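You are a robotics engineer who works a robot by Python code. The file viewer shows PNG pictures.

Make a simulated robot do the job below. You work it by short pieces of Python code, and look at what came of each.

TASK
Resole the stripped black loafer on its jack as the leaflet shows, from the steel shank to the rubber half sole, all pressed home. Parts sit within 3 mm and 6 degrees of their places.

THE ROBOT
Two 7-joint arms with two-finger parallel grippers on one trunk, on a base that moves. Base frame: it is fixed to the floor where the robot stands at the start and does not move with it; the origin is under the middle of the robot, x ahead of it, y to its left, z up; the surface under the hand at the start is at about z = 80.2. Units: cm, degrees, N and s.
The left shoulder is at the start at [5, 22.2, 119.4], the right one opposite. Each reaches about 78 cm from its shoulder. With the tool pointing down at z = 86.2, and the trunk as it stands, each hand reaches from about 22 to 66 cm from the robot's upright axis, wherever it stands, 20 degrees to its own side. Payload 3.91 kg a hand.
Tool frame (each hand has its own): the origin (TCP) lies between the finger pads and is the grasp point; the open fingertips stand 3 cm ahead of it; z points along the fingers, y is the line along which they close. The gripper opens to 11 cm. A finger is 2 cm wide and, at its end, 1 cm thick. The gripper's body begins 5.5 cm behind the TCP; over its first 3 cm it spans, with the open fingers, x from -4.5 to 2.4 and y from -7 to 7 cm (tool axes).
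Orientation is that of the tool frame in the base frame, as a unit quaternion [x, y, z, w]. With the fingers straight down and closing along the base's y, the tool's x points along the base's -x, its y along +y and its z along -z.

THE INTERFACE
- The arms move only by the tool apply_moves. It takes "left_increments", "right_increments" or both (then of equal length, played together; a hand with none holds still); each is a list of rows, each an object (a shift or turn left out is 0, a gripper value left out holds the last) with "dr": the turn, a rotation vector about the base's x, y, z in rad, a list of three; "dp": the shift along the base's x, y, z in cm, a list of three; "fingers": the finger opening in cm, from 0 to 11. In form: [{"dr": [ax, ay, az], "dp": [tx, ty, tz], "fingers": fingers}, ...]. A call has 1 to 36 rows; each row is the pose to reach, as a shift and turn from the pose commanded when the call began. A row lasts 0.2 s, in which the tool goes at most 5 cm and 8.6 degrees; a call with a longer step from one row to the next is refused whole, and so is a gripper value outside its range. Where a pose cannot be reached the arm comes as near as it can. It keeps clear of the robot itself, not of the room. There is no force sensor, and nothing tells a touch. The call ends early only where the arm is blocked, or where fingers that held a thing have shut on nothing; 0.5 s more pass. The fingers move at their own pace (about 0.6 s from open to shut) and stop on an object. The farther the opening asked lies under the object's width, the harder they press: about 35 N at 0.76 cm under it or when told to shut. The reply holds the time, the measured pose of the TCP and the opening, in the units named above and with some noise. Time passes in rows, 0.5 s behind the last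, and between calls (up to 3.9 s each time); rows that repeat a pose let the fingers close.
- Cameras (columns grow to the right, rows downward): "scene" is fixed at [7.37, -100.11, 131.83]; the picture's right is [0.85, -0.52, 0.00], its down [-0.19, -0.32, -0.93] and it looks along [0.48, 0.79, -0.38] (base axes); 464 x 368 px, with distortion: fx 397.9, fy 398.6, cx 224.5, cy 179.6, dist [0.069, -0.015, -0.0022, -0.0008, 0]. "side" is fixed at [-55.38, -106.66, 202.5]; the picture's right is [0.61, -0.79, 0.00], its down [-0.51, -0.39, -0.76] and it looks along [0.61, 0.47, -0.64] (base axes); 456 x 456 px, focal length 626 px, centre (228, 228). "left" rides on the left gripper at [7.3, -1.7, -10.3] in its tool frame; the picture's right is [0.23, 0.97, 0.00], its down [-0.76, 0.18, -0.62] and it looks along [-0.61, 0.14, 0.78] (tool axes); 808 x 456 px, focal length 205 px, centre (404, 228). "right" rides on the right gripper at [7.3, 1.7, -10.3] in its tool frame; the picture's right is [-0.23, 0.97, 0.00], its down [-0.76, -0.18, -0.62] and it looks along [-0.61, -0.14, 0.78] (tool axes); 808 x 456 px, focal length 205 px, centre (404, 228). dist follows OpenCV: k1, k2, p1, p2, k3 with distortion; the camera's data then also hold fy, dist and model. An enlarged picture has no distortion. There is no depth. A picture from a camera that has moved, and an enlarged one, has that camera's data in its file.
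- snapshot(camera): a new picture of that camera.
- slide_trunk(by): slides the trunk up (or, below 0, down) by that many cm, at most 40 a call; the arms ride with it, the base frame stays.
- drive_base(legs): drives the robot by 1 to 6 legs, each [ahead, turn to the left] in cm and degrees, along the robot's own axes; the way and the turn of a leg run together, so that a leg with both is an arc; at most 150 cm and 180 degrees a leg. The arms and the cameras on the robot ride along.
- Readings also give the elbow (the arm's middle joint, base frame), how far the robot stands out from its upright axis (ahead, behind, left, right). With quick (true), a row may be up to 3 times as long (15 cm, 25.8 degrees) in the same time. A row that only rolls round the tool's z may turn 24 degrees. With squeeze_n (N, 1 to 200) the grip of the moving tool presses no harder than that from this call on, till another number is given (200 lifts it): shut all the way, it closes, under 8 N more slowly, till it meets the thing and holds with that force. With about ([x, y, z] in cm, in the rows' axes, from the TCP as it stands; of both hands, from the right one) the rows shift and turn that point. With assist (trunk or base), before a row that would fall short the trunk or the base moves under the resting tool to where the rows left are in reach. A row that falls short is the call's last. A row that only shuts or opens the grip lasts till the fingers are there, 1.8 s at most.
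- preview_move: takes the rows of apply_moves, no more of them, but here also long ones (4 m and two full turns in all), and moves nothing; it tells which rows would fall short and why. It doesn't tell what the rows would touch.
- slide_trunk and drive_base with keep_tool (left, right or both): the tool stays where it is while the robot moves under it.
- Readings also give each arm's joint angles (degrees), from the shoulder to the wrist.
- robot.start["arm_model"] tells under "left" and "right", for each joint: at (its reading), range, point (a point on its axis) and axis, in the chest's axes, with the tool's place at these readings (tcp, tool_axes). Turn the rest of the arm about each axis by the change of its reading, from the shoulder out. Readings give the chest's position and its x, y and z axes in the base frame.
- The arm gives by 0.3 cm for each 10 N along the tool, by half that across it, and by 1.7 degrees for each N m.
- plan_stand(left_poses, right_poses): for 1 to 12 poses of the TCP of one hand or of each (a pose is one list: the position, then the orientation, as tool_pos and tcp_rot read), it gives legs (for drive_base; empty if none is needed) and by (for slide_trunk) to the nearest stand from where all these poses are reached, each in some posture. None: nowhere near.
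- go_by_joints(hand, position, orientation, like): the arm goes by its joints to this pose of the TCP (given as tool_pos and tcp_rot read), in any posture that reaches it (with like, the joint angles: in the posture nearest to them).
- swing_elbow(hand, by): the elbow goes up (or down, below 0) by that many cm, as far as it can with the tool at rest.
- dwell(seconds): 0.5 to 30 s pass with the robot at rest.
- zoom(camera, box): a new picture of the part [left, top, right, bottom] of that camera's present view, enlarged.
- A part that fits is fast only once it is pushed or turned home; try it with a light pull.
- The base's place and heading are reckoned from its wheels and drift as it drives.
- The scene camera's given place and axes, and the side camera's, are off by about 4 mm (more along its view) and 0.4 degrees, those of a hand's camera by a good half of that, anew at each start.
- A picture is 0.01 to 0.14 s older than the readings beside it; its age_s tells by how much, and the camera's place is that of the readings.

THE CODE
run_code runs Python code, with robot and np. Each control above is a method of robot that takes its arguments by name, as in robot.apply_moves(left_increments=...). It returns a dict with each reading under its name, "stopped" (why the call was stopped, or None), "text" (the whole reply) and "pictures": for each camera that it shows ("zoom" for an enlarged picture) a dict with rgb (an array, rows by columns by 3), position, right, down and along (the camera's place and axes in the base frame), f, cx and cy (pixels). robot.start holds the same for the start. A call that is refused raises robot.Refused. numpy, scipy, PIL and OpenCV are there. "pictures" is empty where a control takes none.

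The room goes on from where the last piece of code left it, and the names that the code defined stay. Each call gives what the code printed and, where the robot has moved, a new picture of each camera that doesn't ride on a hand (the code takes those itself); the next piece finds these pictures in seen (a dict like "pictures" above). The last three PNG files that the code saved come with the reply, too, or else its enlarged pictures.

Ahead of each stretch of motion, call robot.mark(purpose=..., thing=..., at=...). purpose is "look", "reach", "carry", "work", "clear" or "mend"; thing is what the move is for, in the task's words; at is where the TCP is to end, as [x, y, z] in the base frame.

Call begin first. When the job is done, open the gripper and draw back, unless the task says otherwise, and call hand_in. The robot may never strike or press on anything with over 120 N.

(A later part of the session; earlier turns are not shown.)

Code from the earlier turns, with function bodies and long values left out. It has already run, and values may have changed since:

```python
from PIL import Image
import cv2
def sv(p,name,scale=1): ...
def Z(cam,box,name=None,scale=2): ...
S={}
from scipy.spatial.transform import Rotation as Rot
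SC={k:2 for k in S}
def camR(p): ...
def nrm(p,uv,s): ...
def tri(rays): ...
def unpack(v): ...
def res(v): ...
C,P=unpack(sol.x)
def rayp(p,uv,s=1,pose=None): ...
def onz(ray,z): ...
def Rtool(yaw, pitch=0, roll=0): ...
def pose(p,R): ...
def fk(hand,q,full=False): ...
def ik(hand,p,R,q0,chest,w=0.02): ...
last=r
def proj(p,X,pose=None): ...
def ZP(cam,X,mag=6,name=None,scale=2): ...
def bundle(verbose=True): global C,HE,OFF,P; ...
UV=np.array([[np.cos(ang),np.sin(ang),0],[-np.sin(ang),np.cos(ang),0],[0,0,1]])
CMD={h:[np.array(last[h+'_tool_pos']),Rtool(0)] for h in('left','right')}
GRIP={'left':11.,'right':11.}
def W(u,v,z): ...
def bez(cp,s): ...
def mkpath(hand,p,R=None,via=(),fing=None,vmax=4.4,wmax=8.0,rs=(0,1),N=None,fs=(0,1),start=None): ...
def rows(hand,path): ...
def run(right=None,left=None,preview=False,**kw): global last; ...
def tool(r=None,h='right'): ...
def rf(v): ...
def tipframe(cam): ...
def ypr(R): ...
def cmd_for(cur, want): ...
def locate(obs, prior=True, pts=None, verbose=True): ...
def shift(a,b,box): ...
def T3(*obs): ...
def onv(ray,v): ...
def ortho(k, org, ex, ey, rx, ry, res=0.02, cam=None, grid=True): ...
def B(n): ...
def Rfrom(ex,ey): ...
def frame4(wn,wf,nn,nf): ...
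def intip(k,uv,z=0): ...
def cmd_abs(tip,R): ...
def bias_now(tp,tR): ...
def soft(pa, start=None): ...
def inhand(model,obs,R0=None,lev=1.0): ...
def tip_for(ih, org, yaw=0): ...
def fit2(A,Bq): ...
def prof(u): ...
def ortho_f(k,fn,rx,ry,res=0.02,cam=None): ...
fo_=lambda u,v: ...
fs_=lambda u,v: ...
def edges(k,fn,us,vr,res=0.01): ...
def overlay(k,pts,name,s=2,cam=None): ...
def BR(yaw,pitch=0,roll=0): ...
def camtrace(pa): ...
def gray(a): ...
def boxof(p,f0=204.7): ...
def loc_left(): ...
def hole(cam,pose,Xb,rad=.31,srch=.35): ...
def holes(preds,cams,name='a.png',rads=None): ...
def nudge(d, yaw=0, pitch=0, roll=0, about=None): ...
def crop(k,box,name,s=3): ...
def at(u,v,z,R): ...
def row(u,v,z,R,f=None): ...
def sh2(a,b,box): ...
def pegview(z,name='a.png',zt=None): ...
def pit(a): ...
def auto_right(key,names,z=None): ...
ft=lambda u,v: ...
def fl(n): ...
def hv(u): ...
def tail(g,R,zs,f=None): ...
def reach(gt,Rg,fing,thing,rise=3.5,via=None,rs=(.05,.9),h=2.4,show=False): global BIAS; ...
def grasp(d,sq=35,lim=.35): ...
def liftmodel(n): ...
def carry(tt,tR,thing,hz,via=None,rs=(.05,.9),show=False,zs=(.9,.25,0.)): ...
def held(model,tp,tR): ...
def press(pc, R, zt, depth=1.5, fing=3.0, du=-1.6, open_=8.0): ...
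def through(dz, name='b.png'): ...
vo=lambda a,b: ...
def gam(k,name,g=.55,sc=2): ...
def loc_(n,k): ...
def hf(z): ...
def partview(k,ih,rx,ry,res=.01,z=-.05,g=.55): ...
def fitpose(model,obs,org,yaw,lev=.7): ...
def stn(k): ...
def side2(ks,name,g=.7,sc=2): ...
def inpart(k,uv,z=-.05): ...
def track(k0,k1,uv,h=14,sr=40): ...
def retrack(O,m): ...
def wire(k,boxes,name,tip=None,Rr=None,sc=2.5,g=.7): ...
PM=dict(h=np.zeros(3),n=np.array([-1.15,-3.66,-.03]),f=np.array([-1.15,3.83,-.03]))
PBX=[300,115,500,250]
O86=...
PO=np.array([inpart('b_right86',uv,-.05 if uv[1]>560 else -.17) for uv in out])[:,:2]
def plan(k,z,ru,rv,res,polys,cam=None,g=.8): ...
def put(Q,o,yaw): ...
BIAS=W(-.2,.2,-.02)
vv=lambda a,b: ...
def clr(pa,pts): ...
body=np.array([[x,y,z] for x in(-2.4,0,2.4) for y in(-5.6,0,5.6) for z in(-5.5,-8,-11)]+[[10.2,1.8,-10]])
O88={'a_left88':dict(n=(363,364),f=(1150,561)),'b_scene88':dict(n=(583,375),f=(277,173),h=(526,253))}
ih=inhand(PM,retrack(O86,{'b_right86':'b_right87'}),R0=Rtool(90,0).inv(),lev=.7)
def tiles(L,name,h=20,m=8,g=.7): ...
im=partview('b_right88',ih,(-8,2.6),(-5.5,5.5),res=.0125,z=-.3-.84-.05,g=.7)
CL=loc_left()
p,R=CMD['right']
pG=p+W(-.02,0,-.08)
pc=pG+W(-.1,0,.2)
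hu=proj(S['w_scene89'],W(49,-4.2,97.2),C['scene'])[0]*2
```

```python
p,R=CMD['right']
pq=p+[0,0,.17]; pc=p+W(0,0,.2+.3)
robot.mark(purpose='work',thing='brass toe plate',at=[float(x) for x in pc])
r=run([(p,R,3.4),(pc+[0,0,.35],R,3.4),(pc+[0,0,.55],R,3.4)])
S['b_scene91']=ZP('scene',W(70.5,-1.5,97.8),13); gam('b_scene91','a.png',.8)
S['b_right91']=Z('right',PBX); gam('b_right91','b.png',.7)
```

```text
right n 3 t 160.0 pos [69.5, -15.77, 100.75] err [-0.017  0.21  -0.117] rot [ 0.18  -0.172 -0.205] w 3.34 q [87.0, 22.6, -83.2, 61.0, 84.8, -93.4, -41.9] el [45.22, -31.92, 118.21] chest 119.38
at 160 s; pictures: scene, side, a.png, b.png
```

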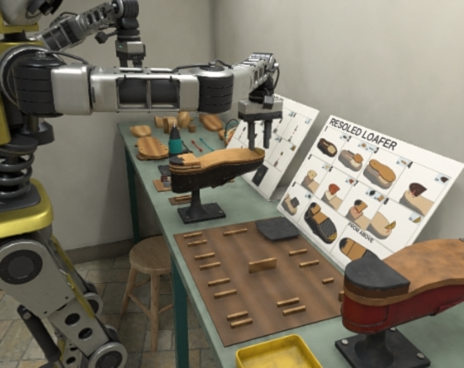

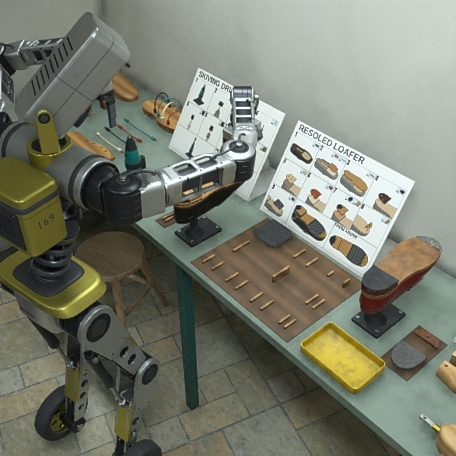

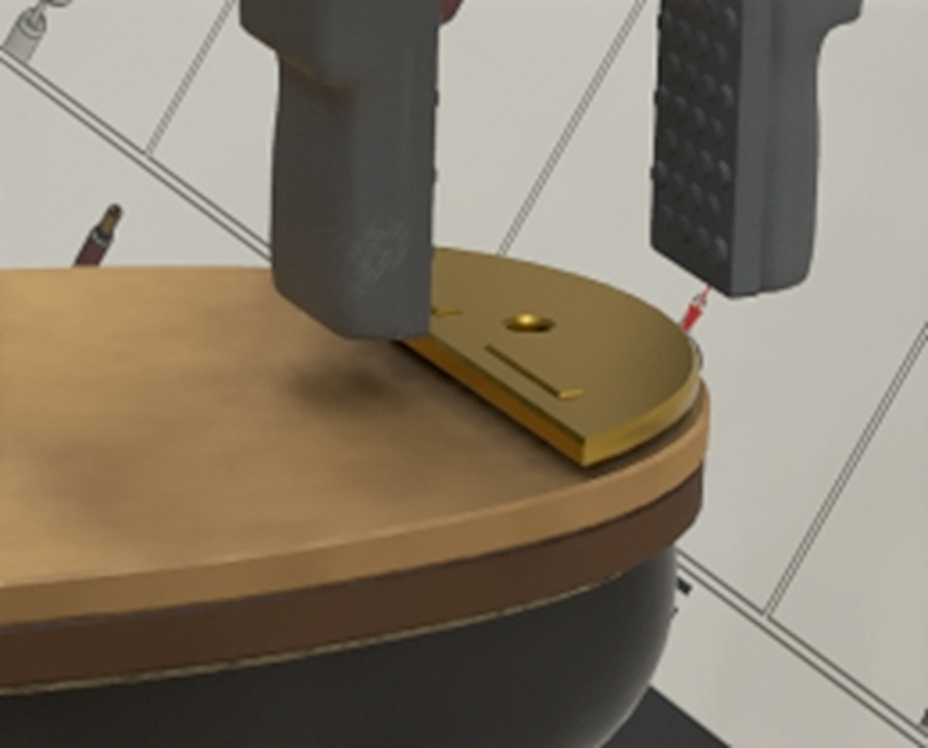

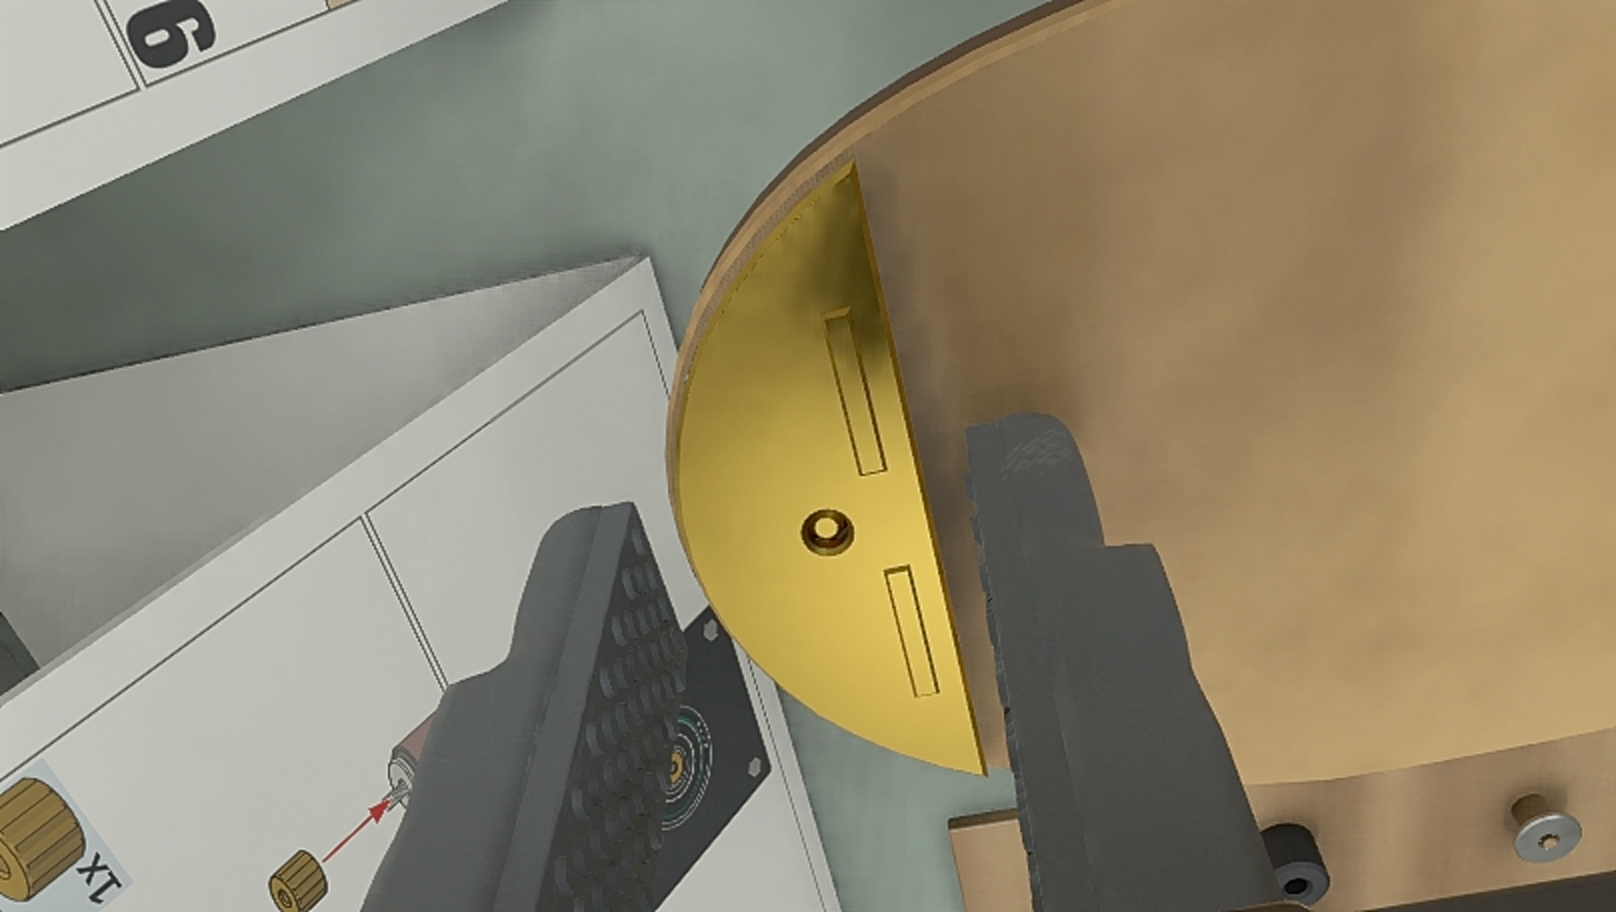

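```python
p,R=CMD['right']
r=run([(p,R,.6),(pc+[0,0,.15],R,.6),(pc+[0,0,-.2],R,.6),(pc+[0,0,-.45],R,.6)])
S['w_scene92']=ZP('scene',W(59,-1.5,94),4); gam('w_scene92','b.png',.8)
S['b_scene92']=ZP('scene',W(70.5,-1.5,97.8),13); gam('b_scene92','c.png',.8)
print('heel moved px',np.array(track('w_scene89','w_scene92',hu,12,30))-hu)
```

```text
right n 4 t 161.9 pos [69.42, -15.82, 100.32] err [-0.097  0.16   0.453] rot [ 0.254 -0.259 -0.367] w 0.72 q [86.3, 22.8, -83.2, 61.2, 84.3, -92.7, -41.9] el [45.12, -31.95, 117.95] chest 119.4
heel moved px [ 0.103 -1.974]
at 162 s; pictures: scene, side, b.png, c.png
```

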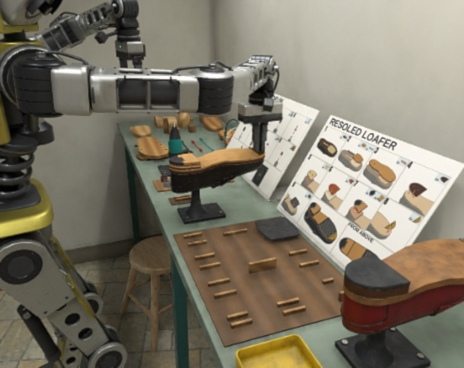

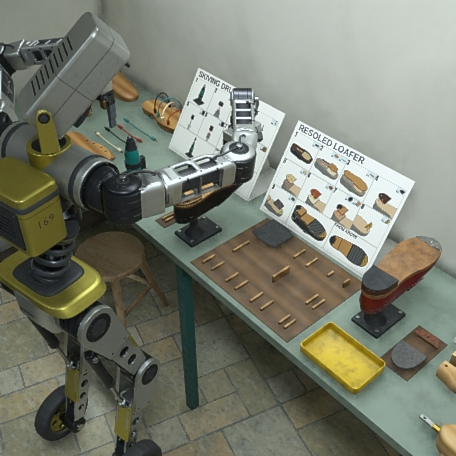

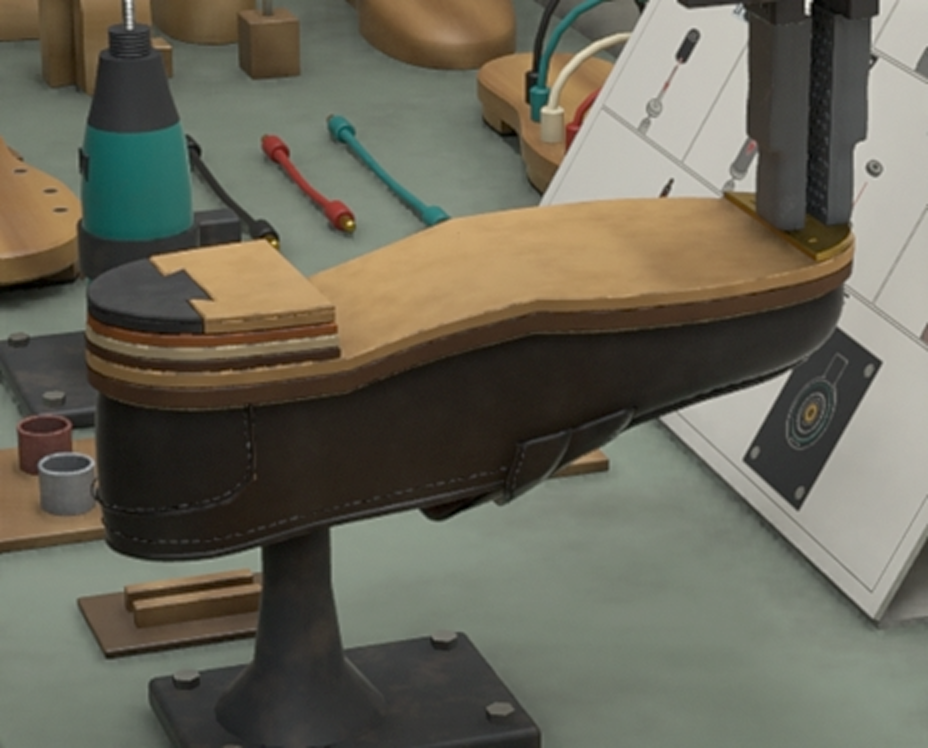

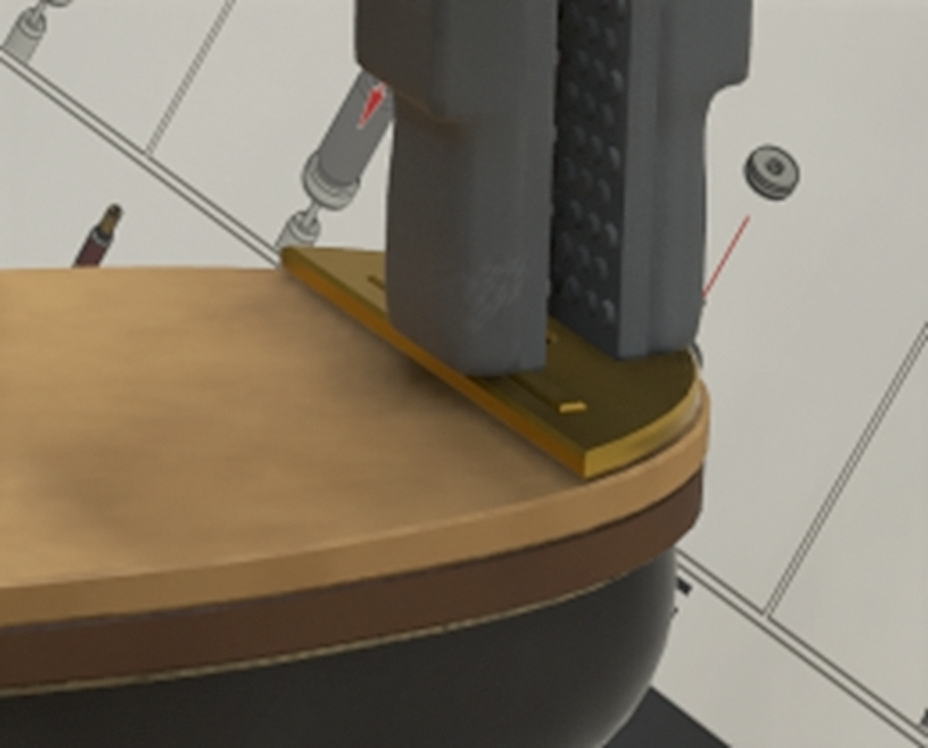

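```python
p,R=CMD['right']; pq=np.r_[p[:2]+W(.03,-.05,0)[:2],100.06]
robot.mark(purpose='work',thing='brass toe plate',at=[float(x) for x in pq])
r=run([(p+[0,0,-.2],R,None),(pq+[0,0,.35],R,None),(pq+[0,0,.65],R,None),(pq+[0,0,.65],R,3.5),(pq+[0,0,.15],R,3.5),(pq,R,3.5)])
r=run([(pq,R,0.0)],squeeze_n=2)
S['b_scene93']=ZP('scene',W(70.5,-1.5,97.8),13); SC['b_scene93']=2
r=run([(pq+[0,0,.18],R,None),(pq+[0,0,.3],R,None)])
S['b_scene94']=ZP('scene',W(70.5,-1.5,97.8),13)
side2(['b_scene93','b_scene94'],'a.png',.8)
for n,uv in dict(plate=(587,457),platefar=(285,252),outsole=(706,440),welt=(690,525),finger=(325,110)).items(): print(n,np.array(track('b_scene93','b_scene94',uv,10,20))-uv)
```

```text
right n 6 t 163.6 pos [69.48, -15.86, 100.07] err [-0.057  0.175  0.01 ] rot [ 0.194 -0.01  -0.206] w 3.5 q [86.1, 22.7, -83.0, 61.0, 84.2, -92.9, -42.0] el [45.69, -32.05, 117.87] chest 119.38
right n 1 t 164.6 pos [69.61, -15.92, 100.15] err [0.073 0.115 0.09 ] rot [ 0.24  -0.421 -0.366] w 2.7 q [86.1, 22.7, -83.0, 61.1, 84.0, -92.7, -41.8] el [45.66, -31.83, 117.97] chest 119.52
right n 2 t 165.7 pos [69.39, -15.82, 100.56] err [-0.147  0.215  0.2  ] rot [-0.013  0.414 -0.368] w 1.91 q [86.5, 22.3, -82.9, 60.5, 84.3, -93.7, -42.1] el [45.31, -31.92, 118.18] chest 119.52
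STOPPED stopped in row 2 (right hand): the held thing left the tool; the commanded pose is now the measured one clock: 165.7
left_tool_pos: [46.91, 18.74, 114.08]
left_tcp_rot: [0.001, 1.0, 0.0, -0.001]
left_width: 11.0
left_joint angles: [107.6, 52.5, -81.6, 120.4, -68.9, 103.4, -108.7]
left_elbow: [36.24, 44.53, 125.74]
right_tool_pos: [69.39, -15.82, 100.56]
right_tcp_rot: [-0.641, 0.768, 0.001, -0.003]
right_width: 1.91
right_joint angles: [86.5, 22.3, -82.9, 60.5, 84.3, -93.7, -42.1]
right_elbow: [45.31, -31.92, 118.18]
right joints allow a turn about the tool's z of: [210.0, -130.0]
trunk travel left (down, up): [-43.7, 4.6]
robot x, y, heading: [12.44, 0.04, -0.3]
stands out: [63.1, 29.3, 50.8, 38.3]
chest position: [12.43, 0.13, 119.52]
chest axes: [[1.0, -0.003, 0.0], [0.003, 1.0, 0.0], [0.0, 0.0, 1.0]]
stopped in row 2 (right hand): the held thing left the tool; the commanded pose is now the measured one
plate [-1.49   1.388]
platefar [0.151 0.036]
outsole [ 0.112 -0.215]
welt [ 0.26  -0.148]
finger [ 51.179 -57.07 ]
at 166 s; pictures: scene, side, a.png
```

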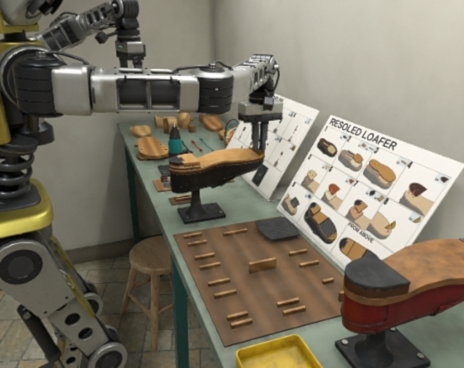

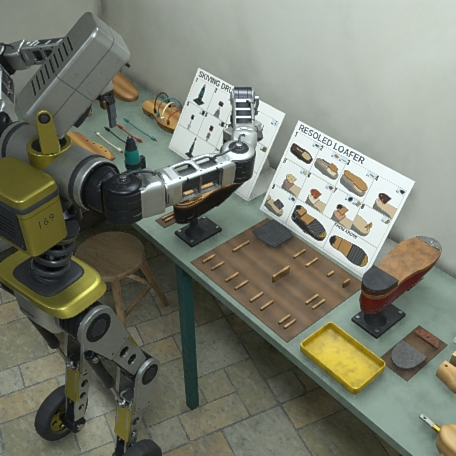

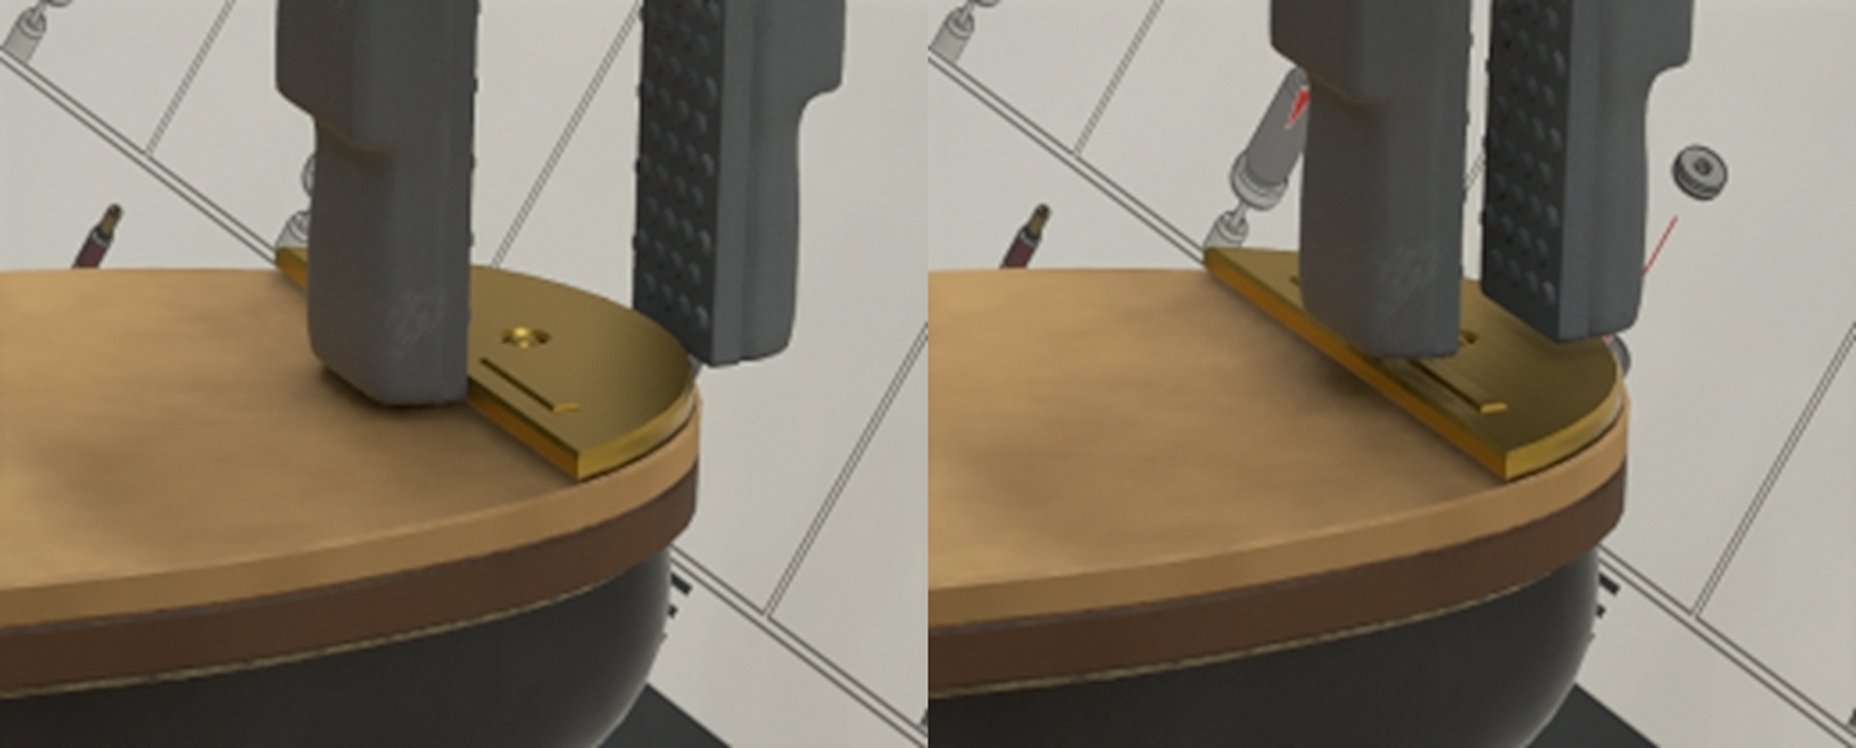

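```python
CMD['right']=[np.array(last['right_tool_pos']),Rot.from_quat(last['right_tcp_rot'])]; GRIP['right']=.5
print({k:B(k) for k in P if k.startswith('hs_')})
S['h_scene95']=ZP('scene',W(70.2,-17.2,81.6),7); gam('h_scene95','a.png',.6,2.5)
S['h_side95']=ZP('side',W(70.2,-17.2,81.6),9); SC['h_side95']=2
S['h_right95']=ZP('right',W(70.2,-17.2,81.6),4); gam('h_right95','b.png',.6)
S['e_right95']=Z('right',[0,0,808,456],'c.png',2)
```

```text
{'hs_lf': array([ 74.659, -12.367,  81.652]), 'hs_ln': array([ 65.821, -12.415,  81.747]), 'hs_rf': array([ 73.621, -22.053,  81.789]), 'hs_rn': array([ 65.869, -22.024,  81.746])}
at 166 s; pictures: a.png, b.png, c.png
```

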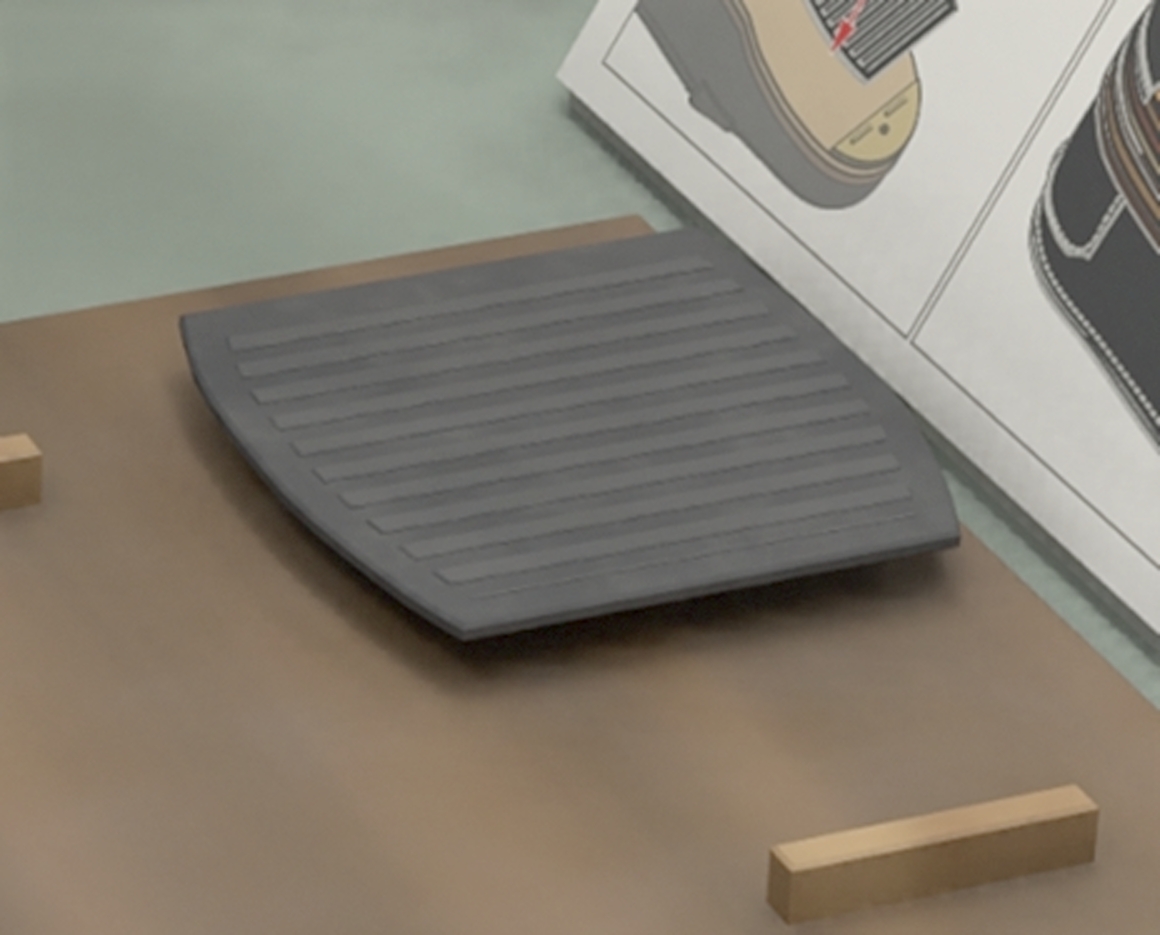

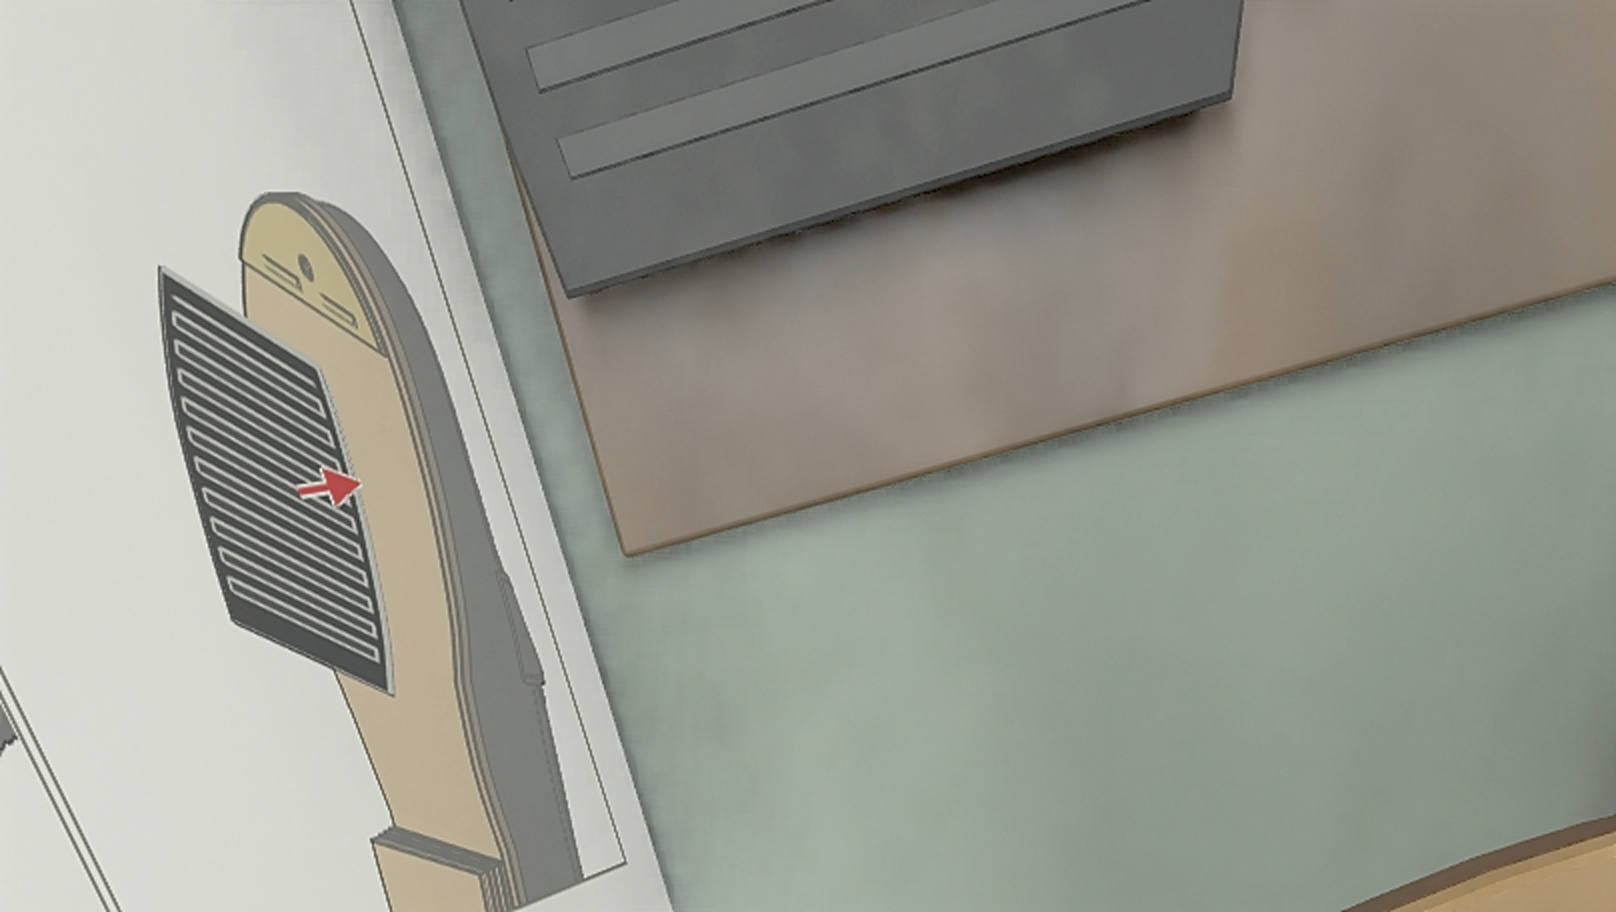

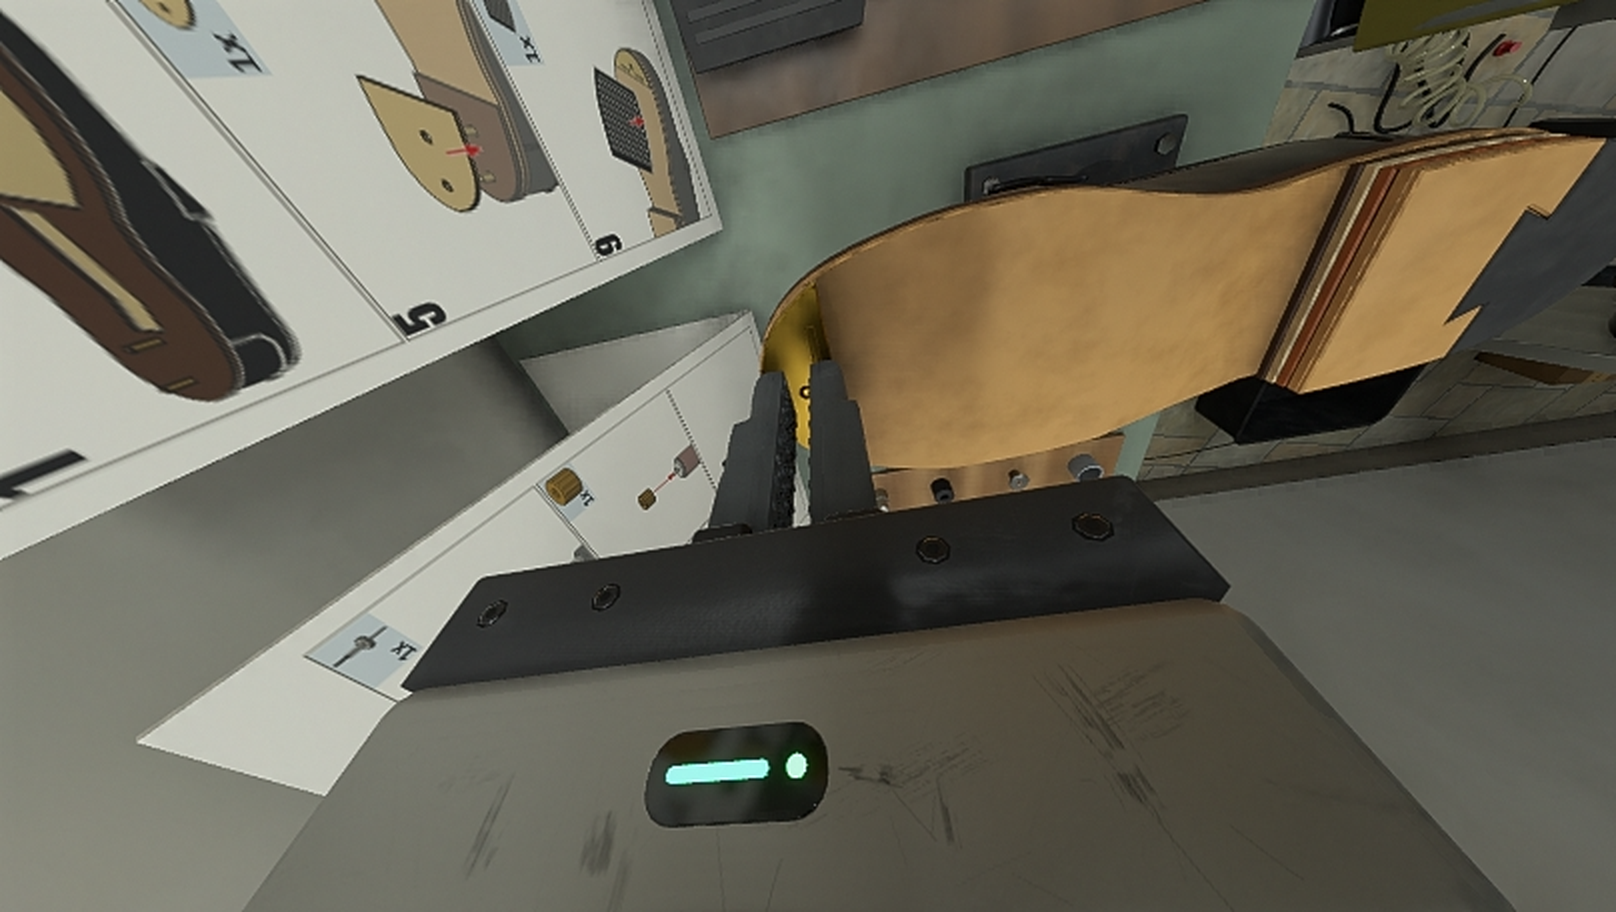

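```python
gam('h_side95','b.png',.6,2)
ims=[plan(k,81.72,(64,77),(-23,-11.5),.0167,[],g=.6) for k in('h_scene95','h_side95')]
Image.fromarray(np.hstack(ims)).save('a.png')
print([ (k,B(k).round(1)) for k in P if B(k)[0]>75])
```

```text
[]
at 166 s; pictures: b.png, a.png
```

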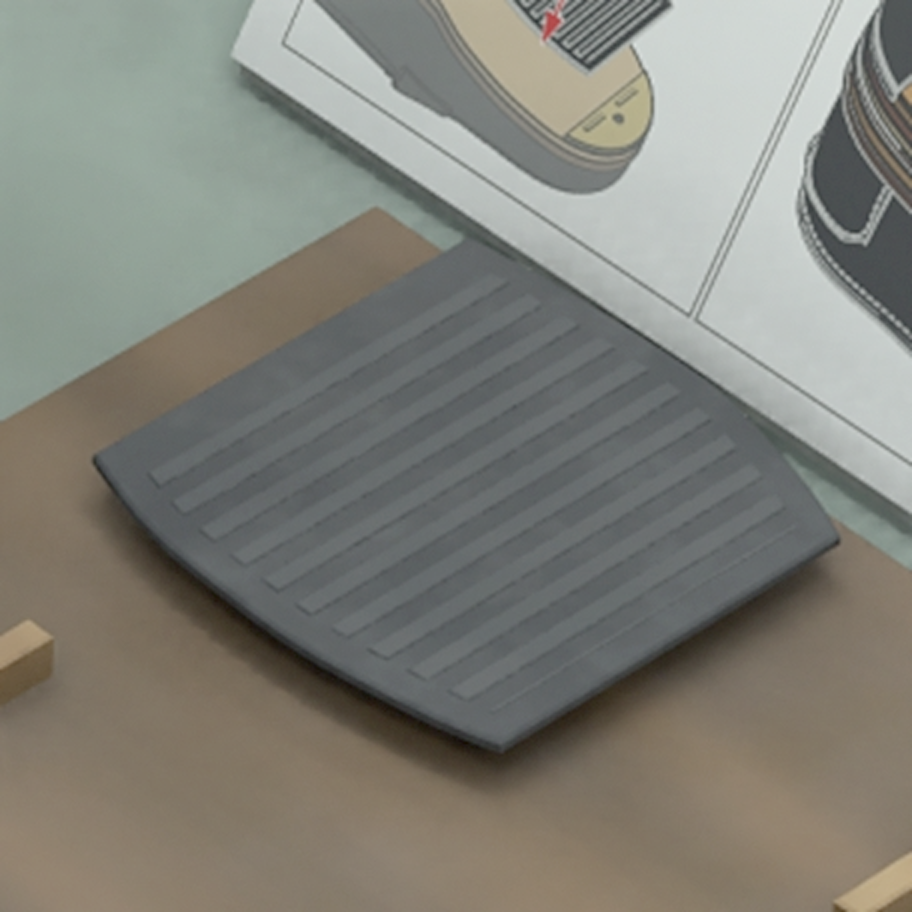

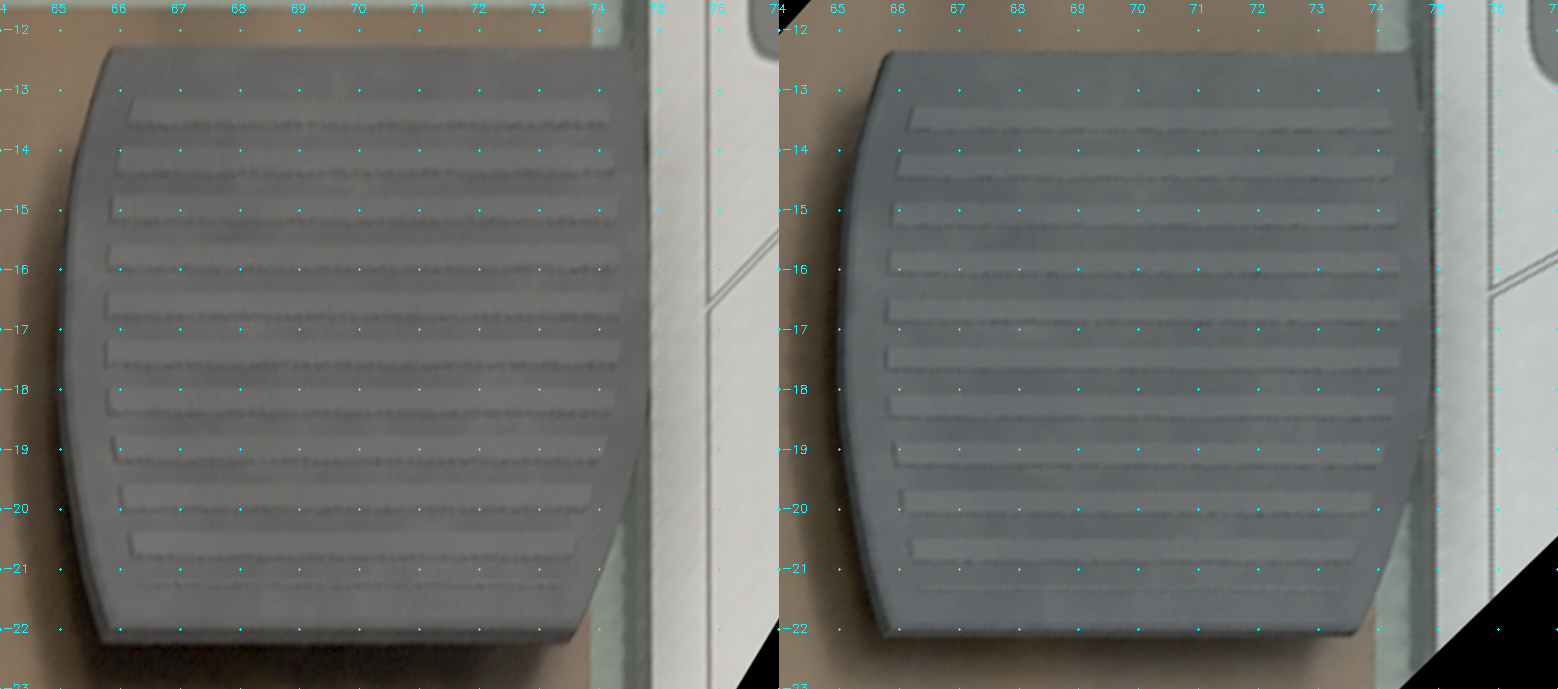

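```python
LP=[T3(('h_scene95',a),('h_side95',b)) for a,b in(((558,76),(231,52)),((604,64),(285,45)),((912,342),(693,319)),((883,129),(618,118)),((836,53),(544,42)))]
for x in LP: print(x)
Q=np.array([x[0] for x in LP]); k=np.polyfit(Q[:,2],Q[:,0],1); print(k,np.degrees(np.arctan(k[0])),[np.polyval(k,z).round(2) for z in(81.5,82,84.2,90,96)])
for n,a,b in(('ln',(182,318),(94,459)),('rn',(465,630),(500,746)),('rf',(959,535),(840,540))): print(n,T3(('h_scene95',a),('h_side95',b)))
S['i_scene95']=ZP('scene',W(66.5,-21.5,81.6),25); gam('i_scene95','a.png',.5,2)
S['i_left95']=ZP('left',W(67,-13.5,81.6),14); gam('i_left95','b.png',.5,2)
S['t_left95']=Z('left',boxof(S['t_left87'])); gam('t_left95','c.png',.8); C['left95']=loc_left()
S['t_scene95']=ZP('scene',W(66.5,-1.3,97.2),6.5); SC['t_scene95']=2.5
```

```text
(array([75.841, -5.148, 80.762]), array([0.026, 0.026]))
(array([76.08 , -6.242, 81.447]), array([0.019, 0.019]))
(array([ 76.185, -16.156,  81.372]), array([0.001, 0.001]))
(array([ 77.208, -13.172,  83.377]), array([0.017, 0.017]))
(array([ 77.506, -11.077,  83.644]), array([0.001, 0.001]))
[ 0.568 29.958] 29.576510761151805 [np.float64(76.21), np.float64(76.5), np.float64(77.74), np.float64(81.04), np.float64(84.44)]
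ln (array([ 65.792, -12.47 ,  81.762]), array([0.013, 0.013]))
rn (array([ 65.851, -22.031,  81.737]), array([0.006, 0.006]))
rf (array([ 73.525, -22.171,  81.842]), array([0.003, 0.003]))
left cam 6 [ 0.12   0.475 -0.319] [-0.67   0.116 -0.005] max res 2.7
at 166 s; pictures: a.png, b.png, c.png
```

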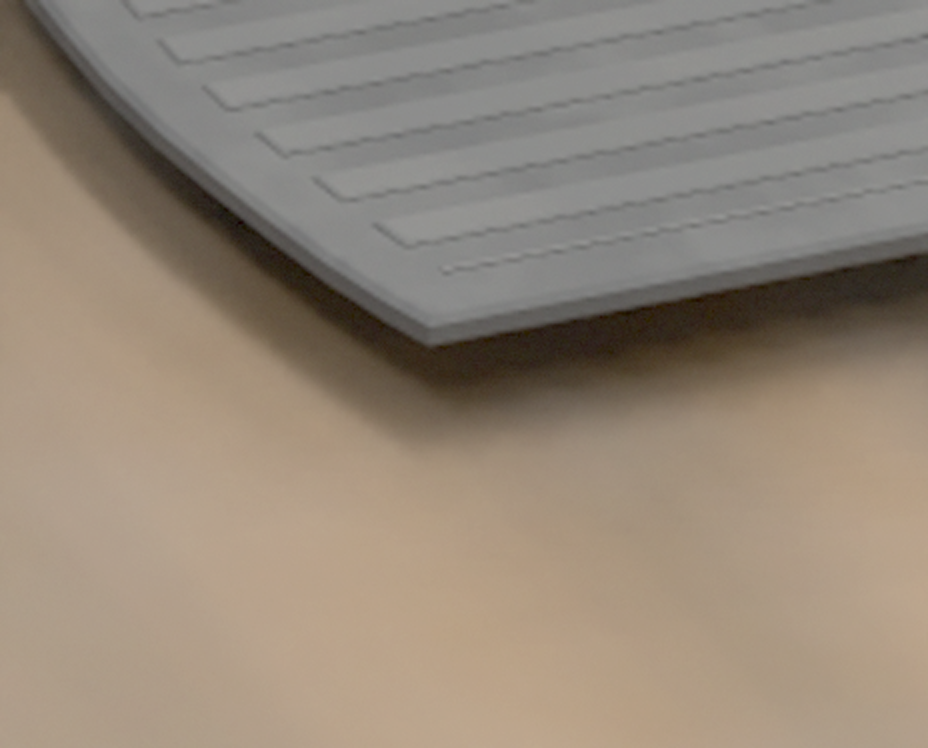

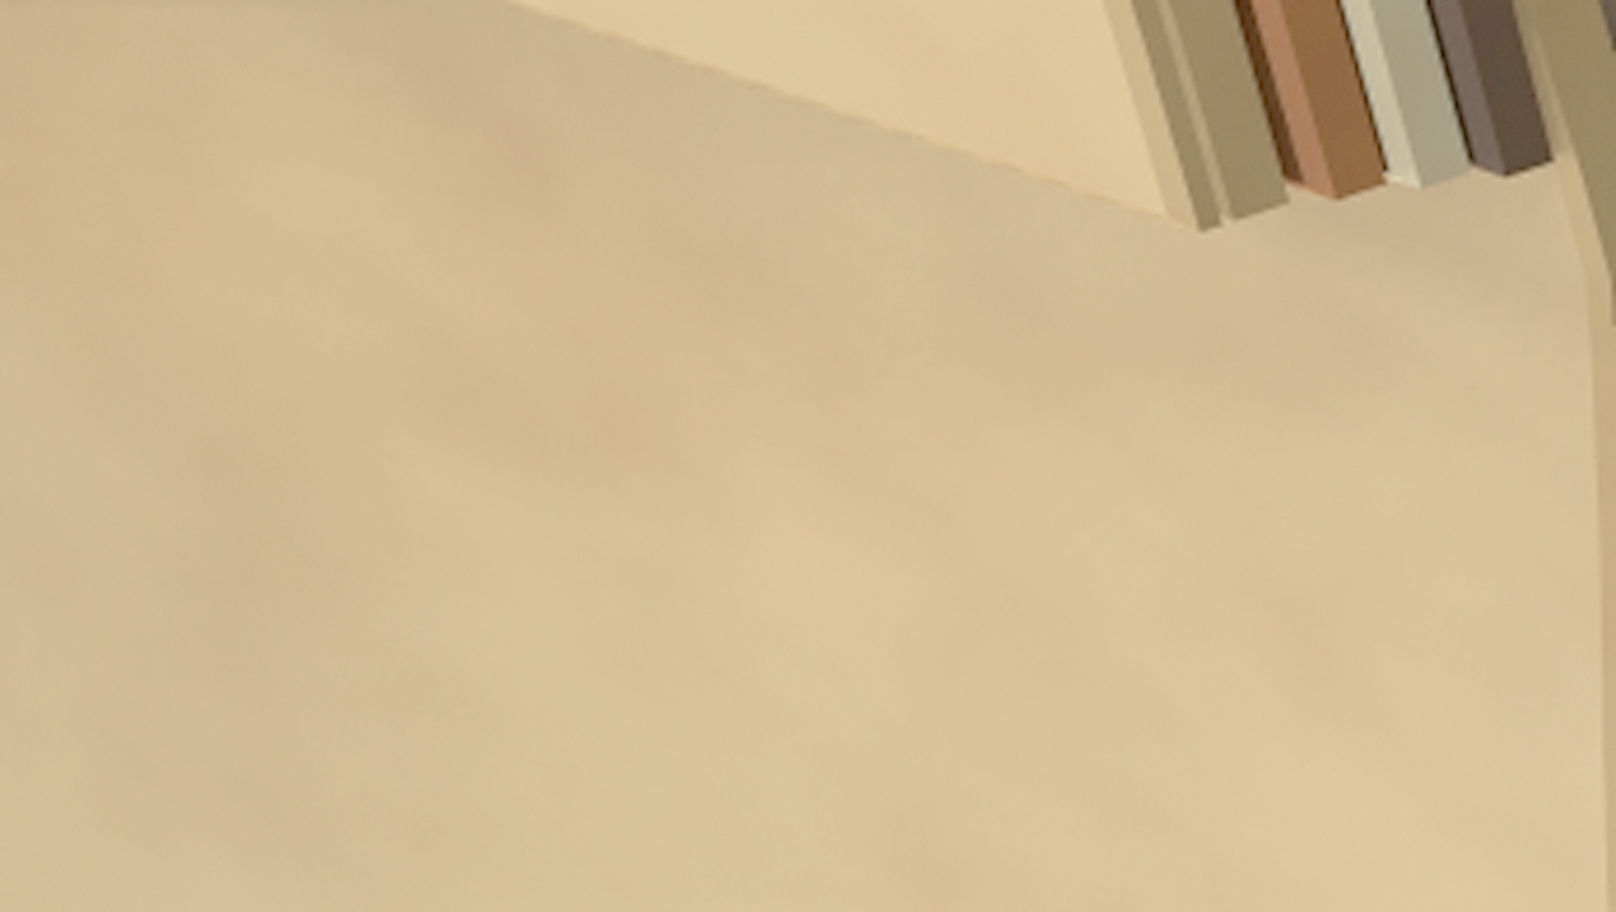

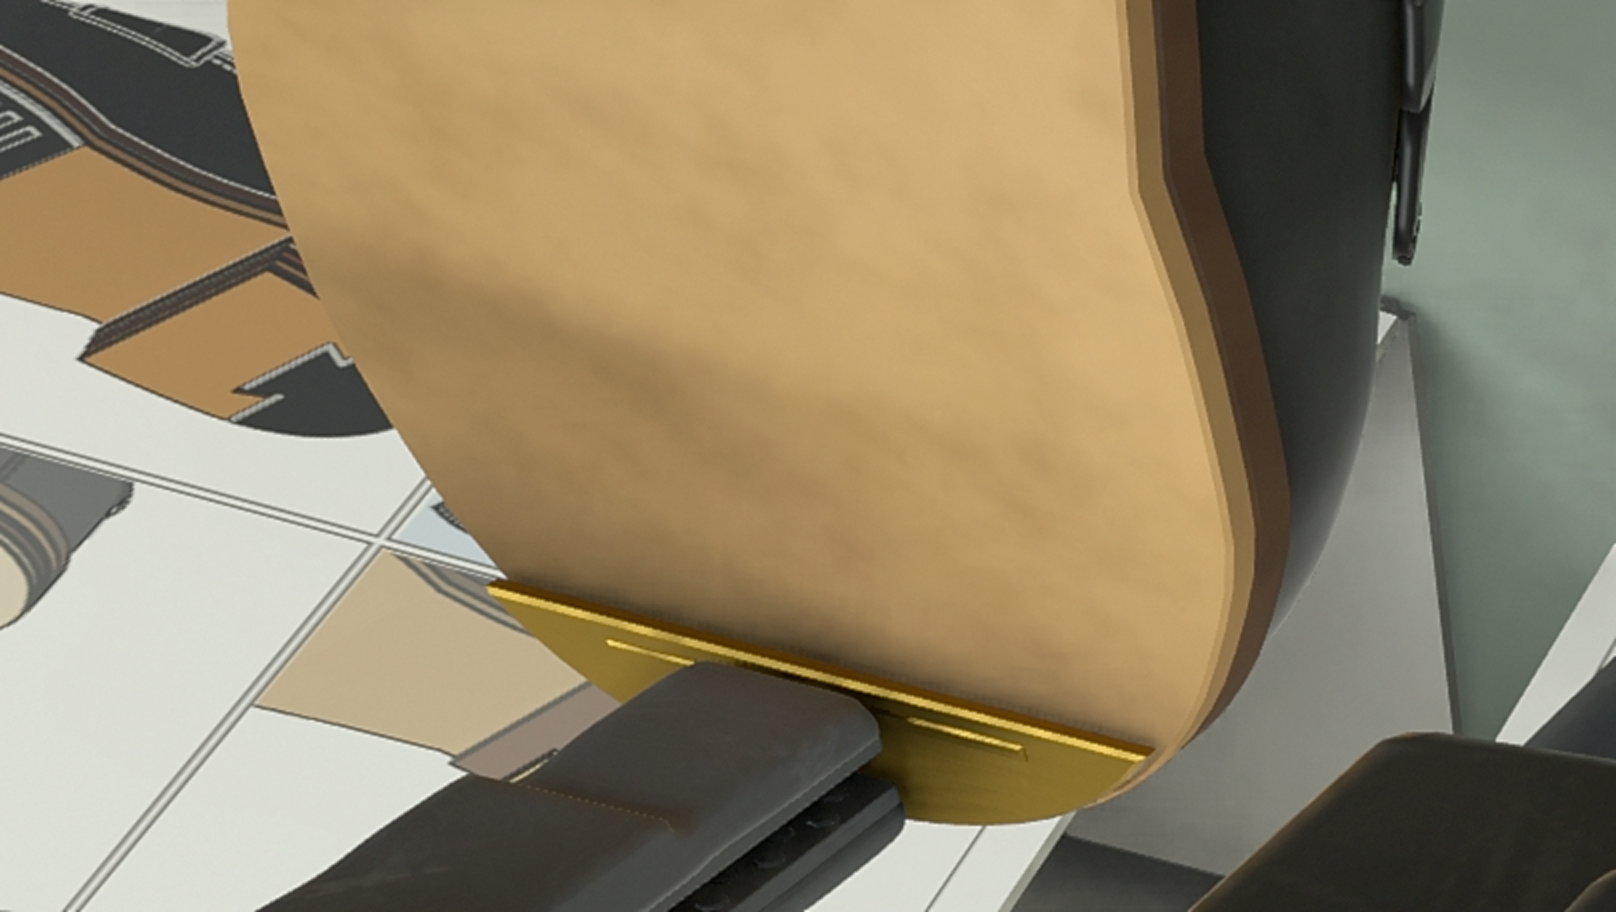

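```python
from scipy.ndimage import gaussian_filter1d
# half sole outline in its own frame, from the two fixed cameras
xs=np.arange(-9.2,-.3,.5)
fh=lambda x,y:np.c_[69.70+y,-22.03-x,0*x+81.72]
guessR=np.interp(xs,[-9.62,-8,-6.5,-5,-3.5,-2,0],[-3.89,-4.33,-4.52,-4.58,-4.5,-4.33,-3.85]); guessL=np.interp(xs,[-9.62,-8,-6.5,-5,-3.5,-2,0],[4.93,5.12,5.22,5.23,5.05,4.67,3.85])
HO=np.vstack([np.c_[xs,guessR],np.c_[xs,guessL],[[0,-3.86],[0,3.86],[-9.63,-3.89],[-9.63,4.93]]])
Q=fh(HO[:,0],HO[:,1])[:,:2]
Image.fromarray(np.hstack([plan(k,81.74,(64,77),(-23,-11.5),.0167,[(Q,(255,0,0))],g=.6) for k in('h_scene95','h_side95')])).save('a.png')
a=UV@onz(rayp(S['t_left95'],(487,588),2,C['left95']),97.42); b=UV@onz(rayp(S['t_left95'],(1146,757),2,C['left95']),97.42); print(a,b,np.linalg.norm(a-b),np.degrees(np.arctan2(a[0]-b[0],b[1]-a[1])))
m=(a+b)/2
Image.fromarray(plan('t_left95',97.13,(58.5,71.5),(-7,4.6),.0125,[(put(HO,m+[-.08,0,0],1.5),(255,0,0))])).save('b.png')
gt=W(70.03,-17.21,81.62); Rg=BR(0.0); BM=W(-.2,.17,0)
vv=lambda a,b:[a+W(0,-2,2.5),a+W(-1.5,-17,4),b+W(-1,-1.5,15),b+W(0,-.5,6)]
reach(gt,Rg,10.8,'rubber half sole',rise=1.0,via=vv,rs=(0,.8),show=True)
b_=BIAS;BIAS=BM;g,R=cmd_abs(gt,Rg);BIAS=b_
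p0,R0_=CMD['right']; up=(p0+[0,0,1.0],R0_); hov=g+[0,0,2.4]
pa=[(up[0],R0_,None)]+mkpath('right',hov,R,via=vv(up[0],hov),fing=10.8,rs=(0,.8),start=up)+tail(g,R,(1.2,.35,0.))
fing=np.array([[x,y,z] for x in(-1,1) for y in(-7,-5,5,7) for z in(2.7,0,-3,-6,-8)]); body2=np.vstack([body,[[-4.5,0,-6],[-4.5,0,-8.5]]])
print(clr(pa,body2),clr(pa,fing))
print('leaflet',[round(float(min(np.polyval(k,X[2])-X[0] for X in (UV@(p+R.apply(np.vstack([body2,fing]))).T).T)),1) for p,R,f in pa])
print(robot.preview_move(right_increments=rows('right',pa))['text'])
```

```text
[70.127 -5.247 97.42 ] [69.823  2.462 97.42 ] 7.714722581316026 2.254770817411309
[[ 71.1  -1.8  98.9  69.6 -12.  113.1]
 [ 71.1  -2.1  99.1  69.1 -12.2 113.4]
 [ 71.1  -3.   99.7  68.1 -12.9 113.9]
 [ 70.9  -5.  100.3  66.6 -14.4 114.5]
 [ 70.7  -7.4 100.7  65.2 -16.1 114.9]
 [ 70.5  -9.8 100.8  63.8 -17.7 115. ]
 [ 70.2 -12.1 100.5  62.5 -18.9 114.8]
 [ 70.1 -14.   99.9  61.5 -19.7 114.1]
 [ 69.9 -15.5  98.9  60.6 -20.  113.1]
 [ 69.8 -16.7  97.6  60.  -19.8 111.8]
 [ 69.8 -17.4  95.9  59.6 -19.2 110.1]
 [ 69.9 -17.8  93.9  59.5 -18.1 108.1]
 [ 70.  -17.9  91.7  59.7 -16.8 105.9]
 [ 70.1 -17.7  88.4  59.9 -16.  102.6]
 [ 70.2 -17.5  85.5  60.  -15.8  99.7]
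 [ 70.2 -17.4  84.   60.  -15.6  98.2]
 [ 70.2 -17.4  82.8  60.  -15.6  97. ]
 [ 70.2 -17.4  82.   60.  -15.6  96.2]
 [ 70.2 -17.4  81.6  60.  -15.6  95.8]]
[ 9.6  9.8 10.4 11.  11.4 11.5 11.2 10.8 10.2  9.3  8.3  7.2  6.3  5.8  5.6  5.5  5.5  5.5  5.5] [1.4 1.7 2.2 2.8 3.2 3.3 3.1 3.1 3.3 3.7 4.2 4.4 4.5 4.4 4.2 4.1 4.1 4.1 4.1]
leaflet [7.9, 8.1, 8.4, 8.9, 9.5, 10.1, 10.6, 11.0, 11.3, 11.3, 11.2, 11.0, 10.6, 9.0, 7.2, 6.4, 5.7, 5.2, 5.0]
every row is in reach
at 166 s; pictures: scene, side, a.png, b.png
```

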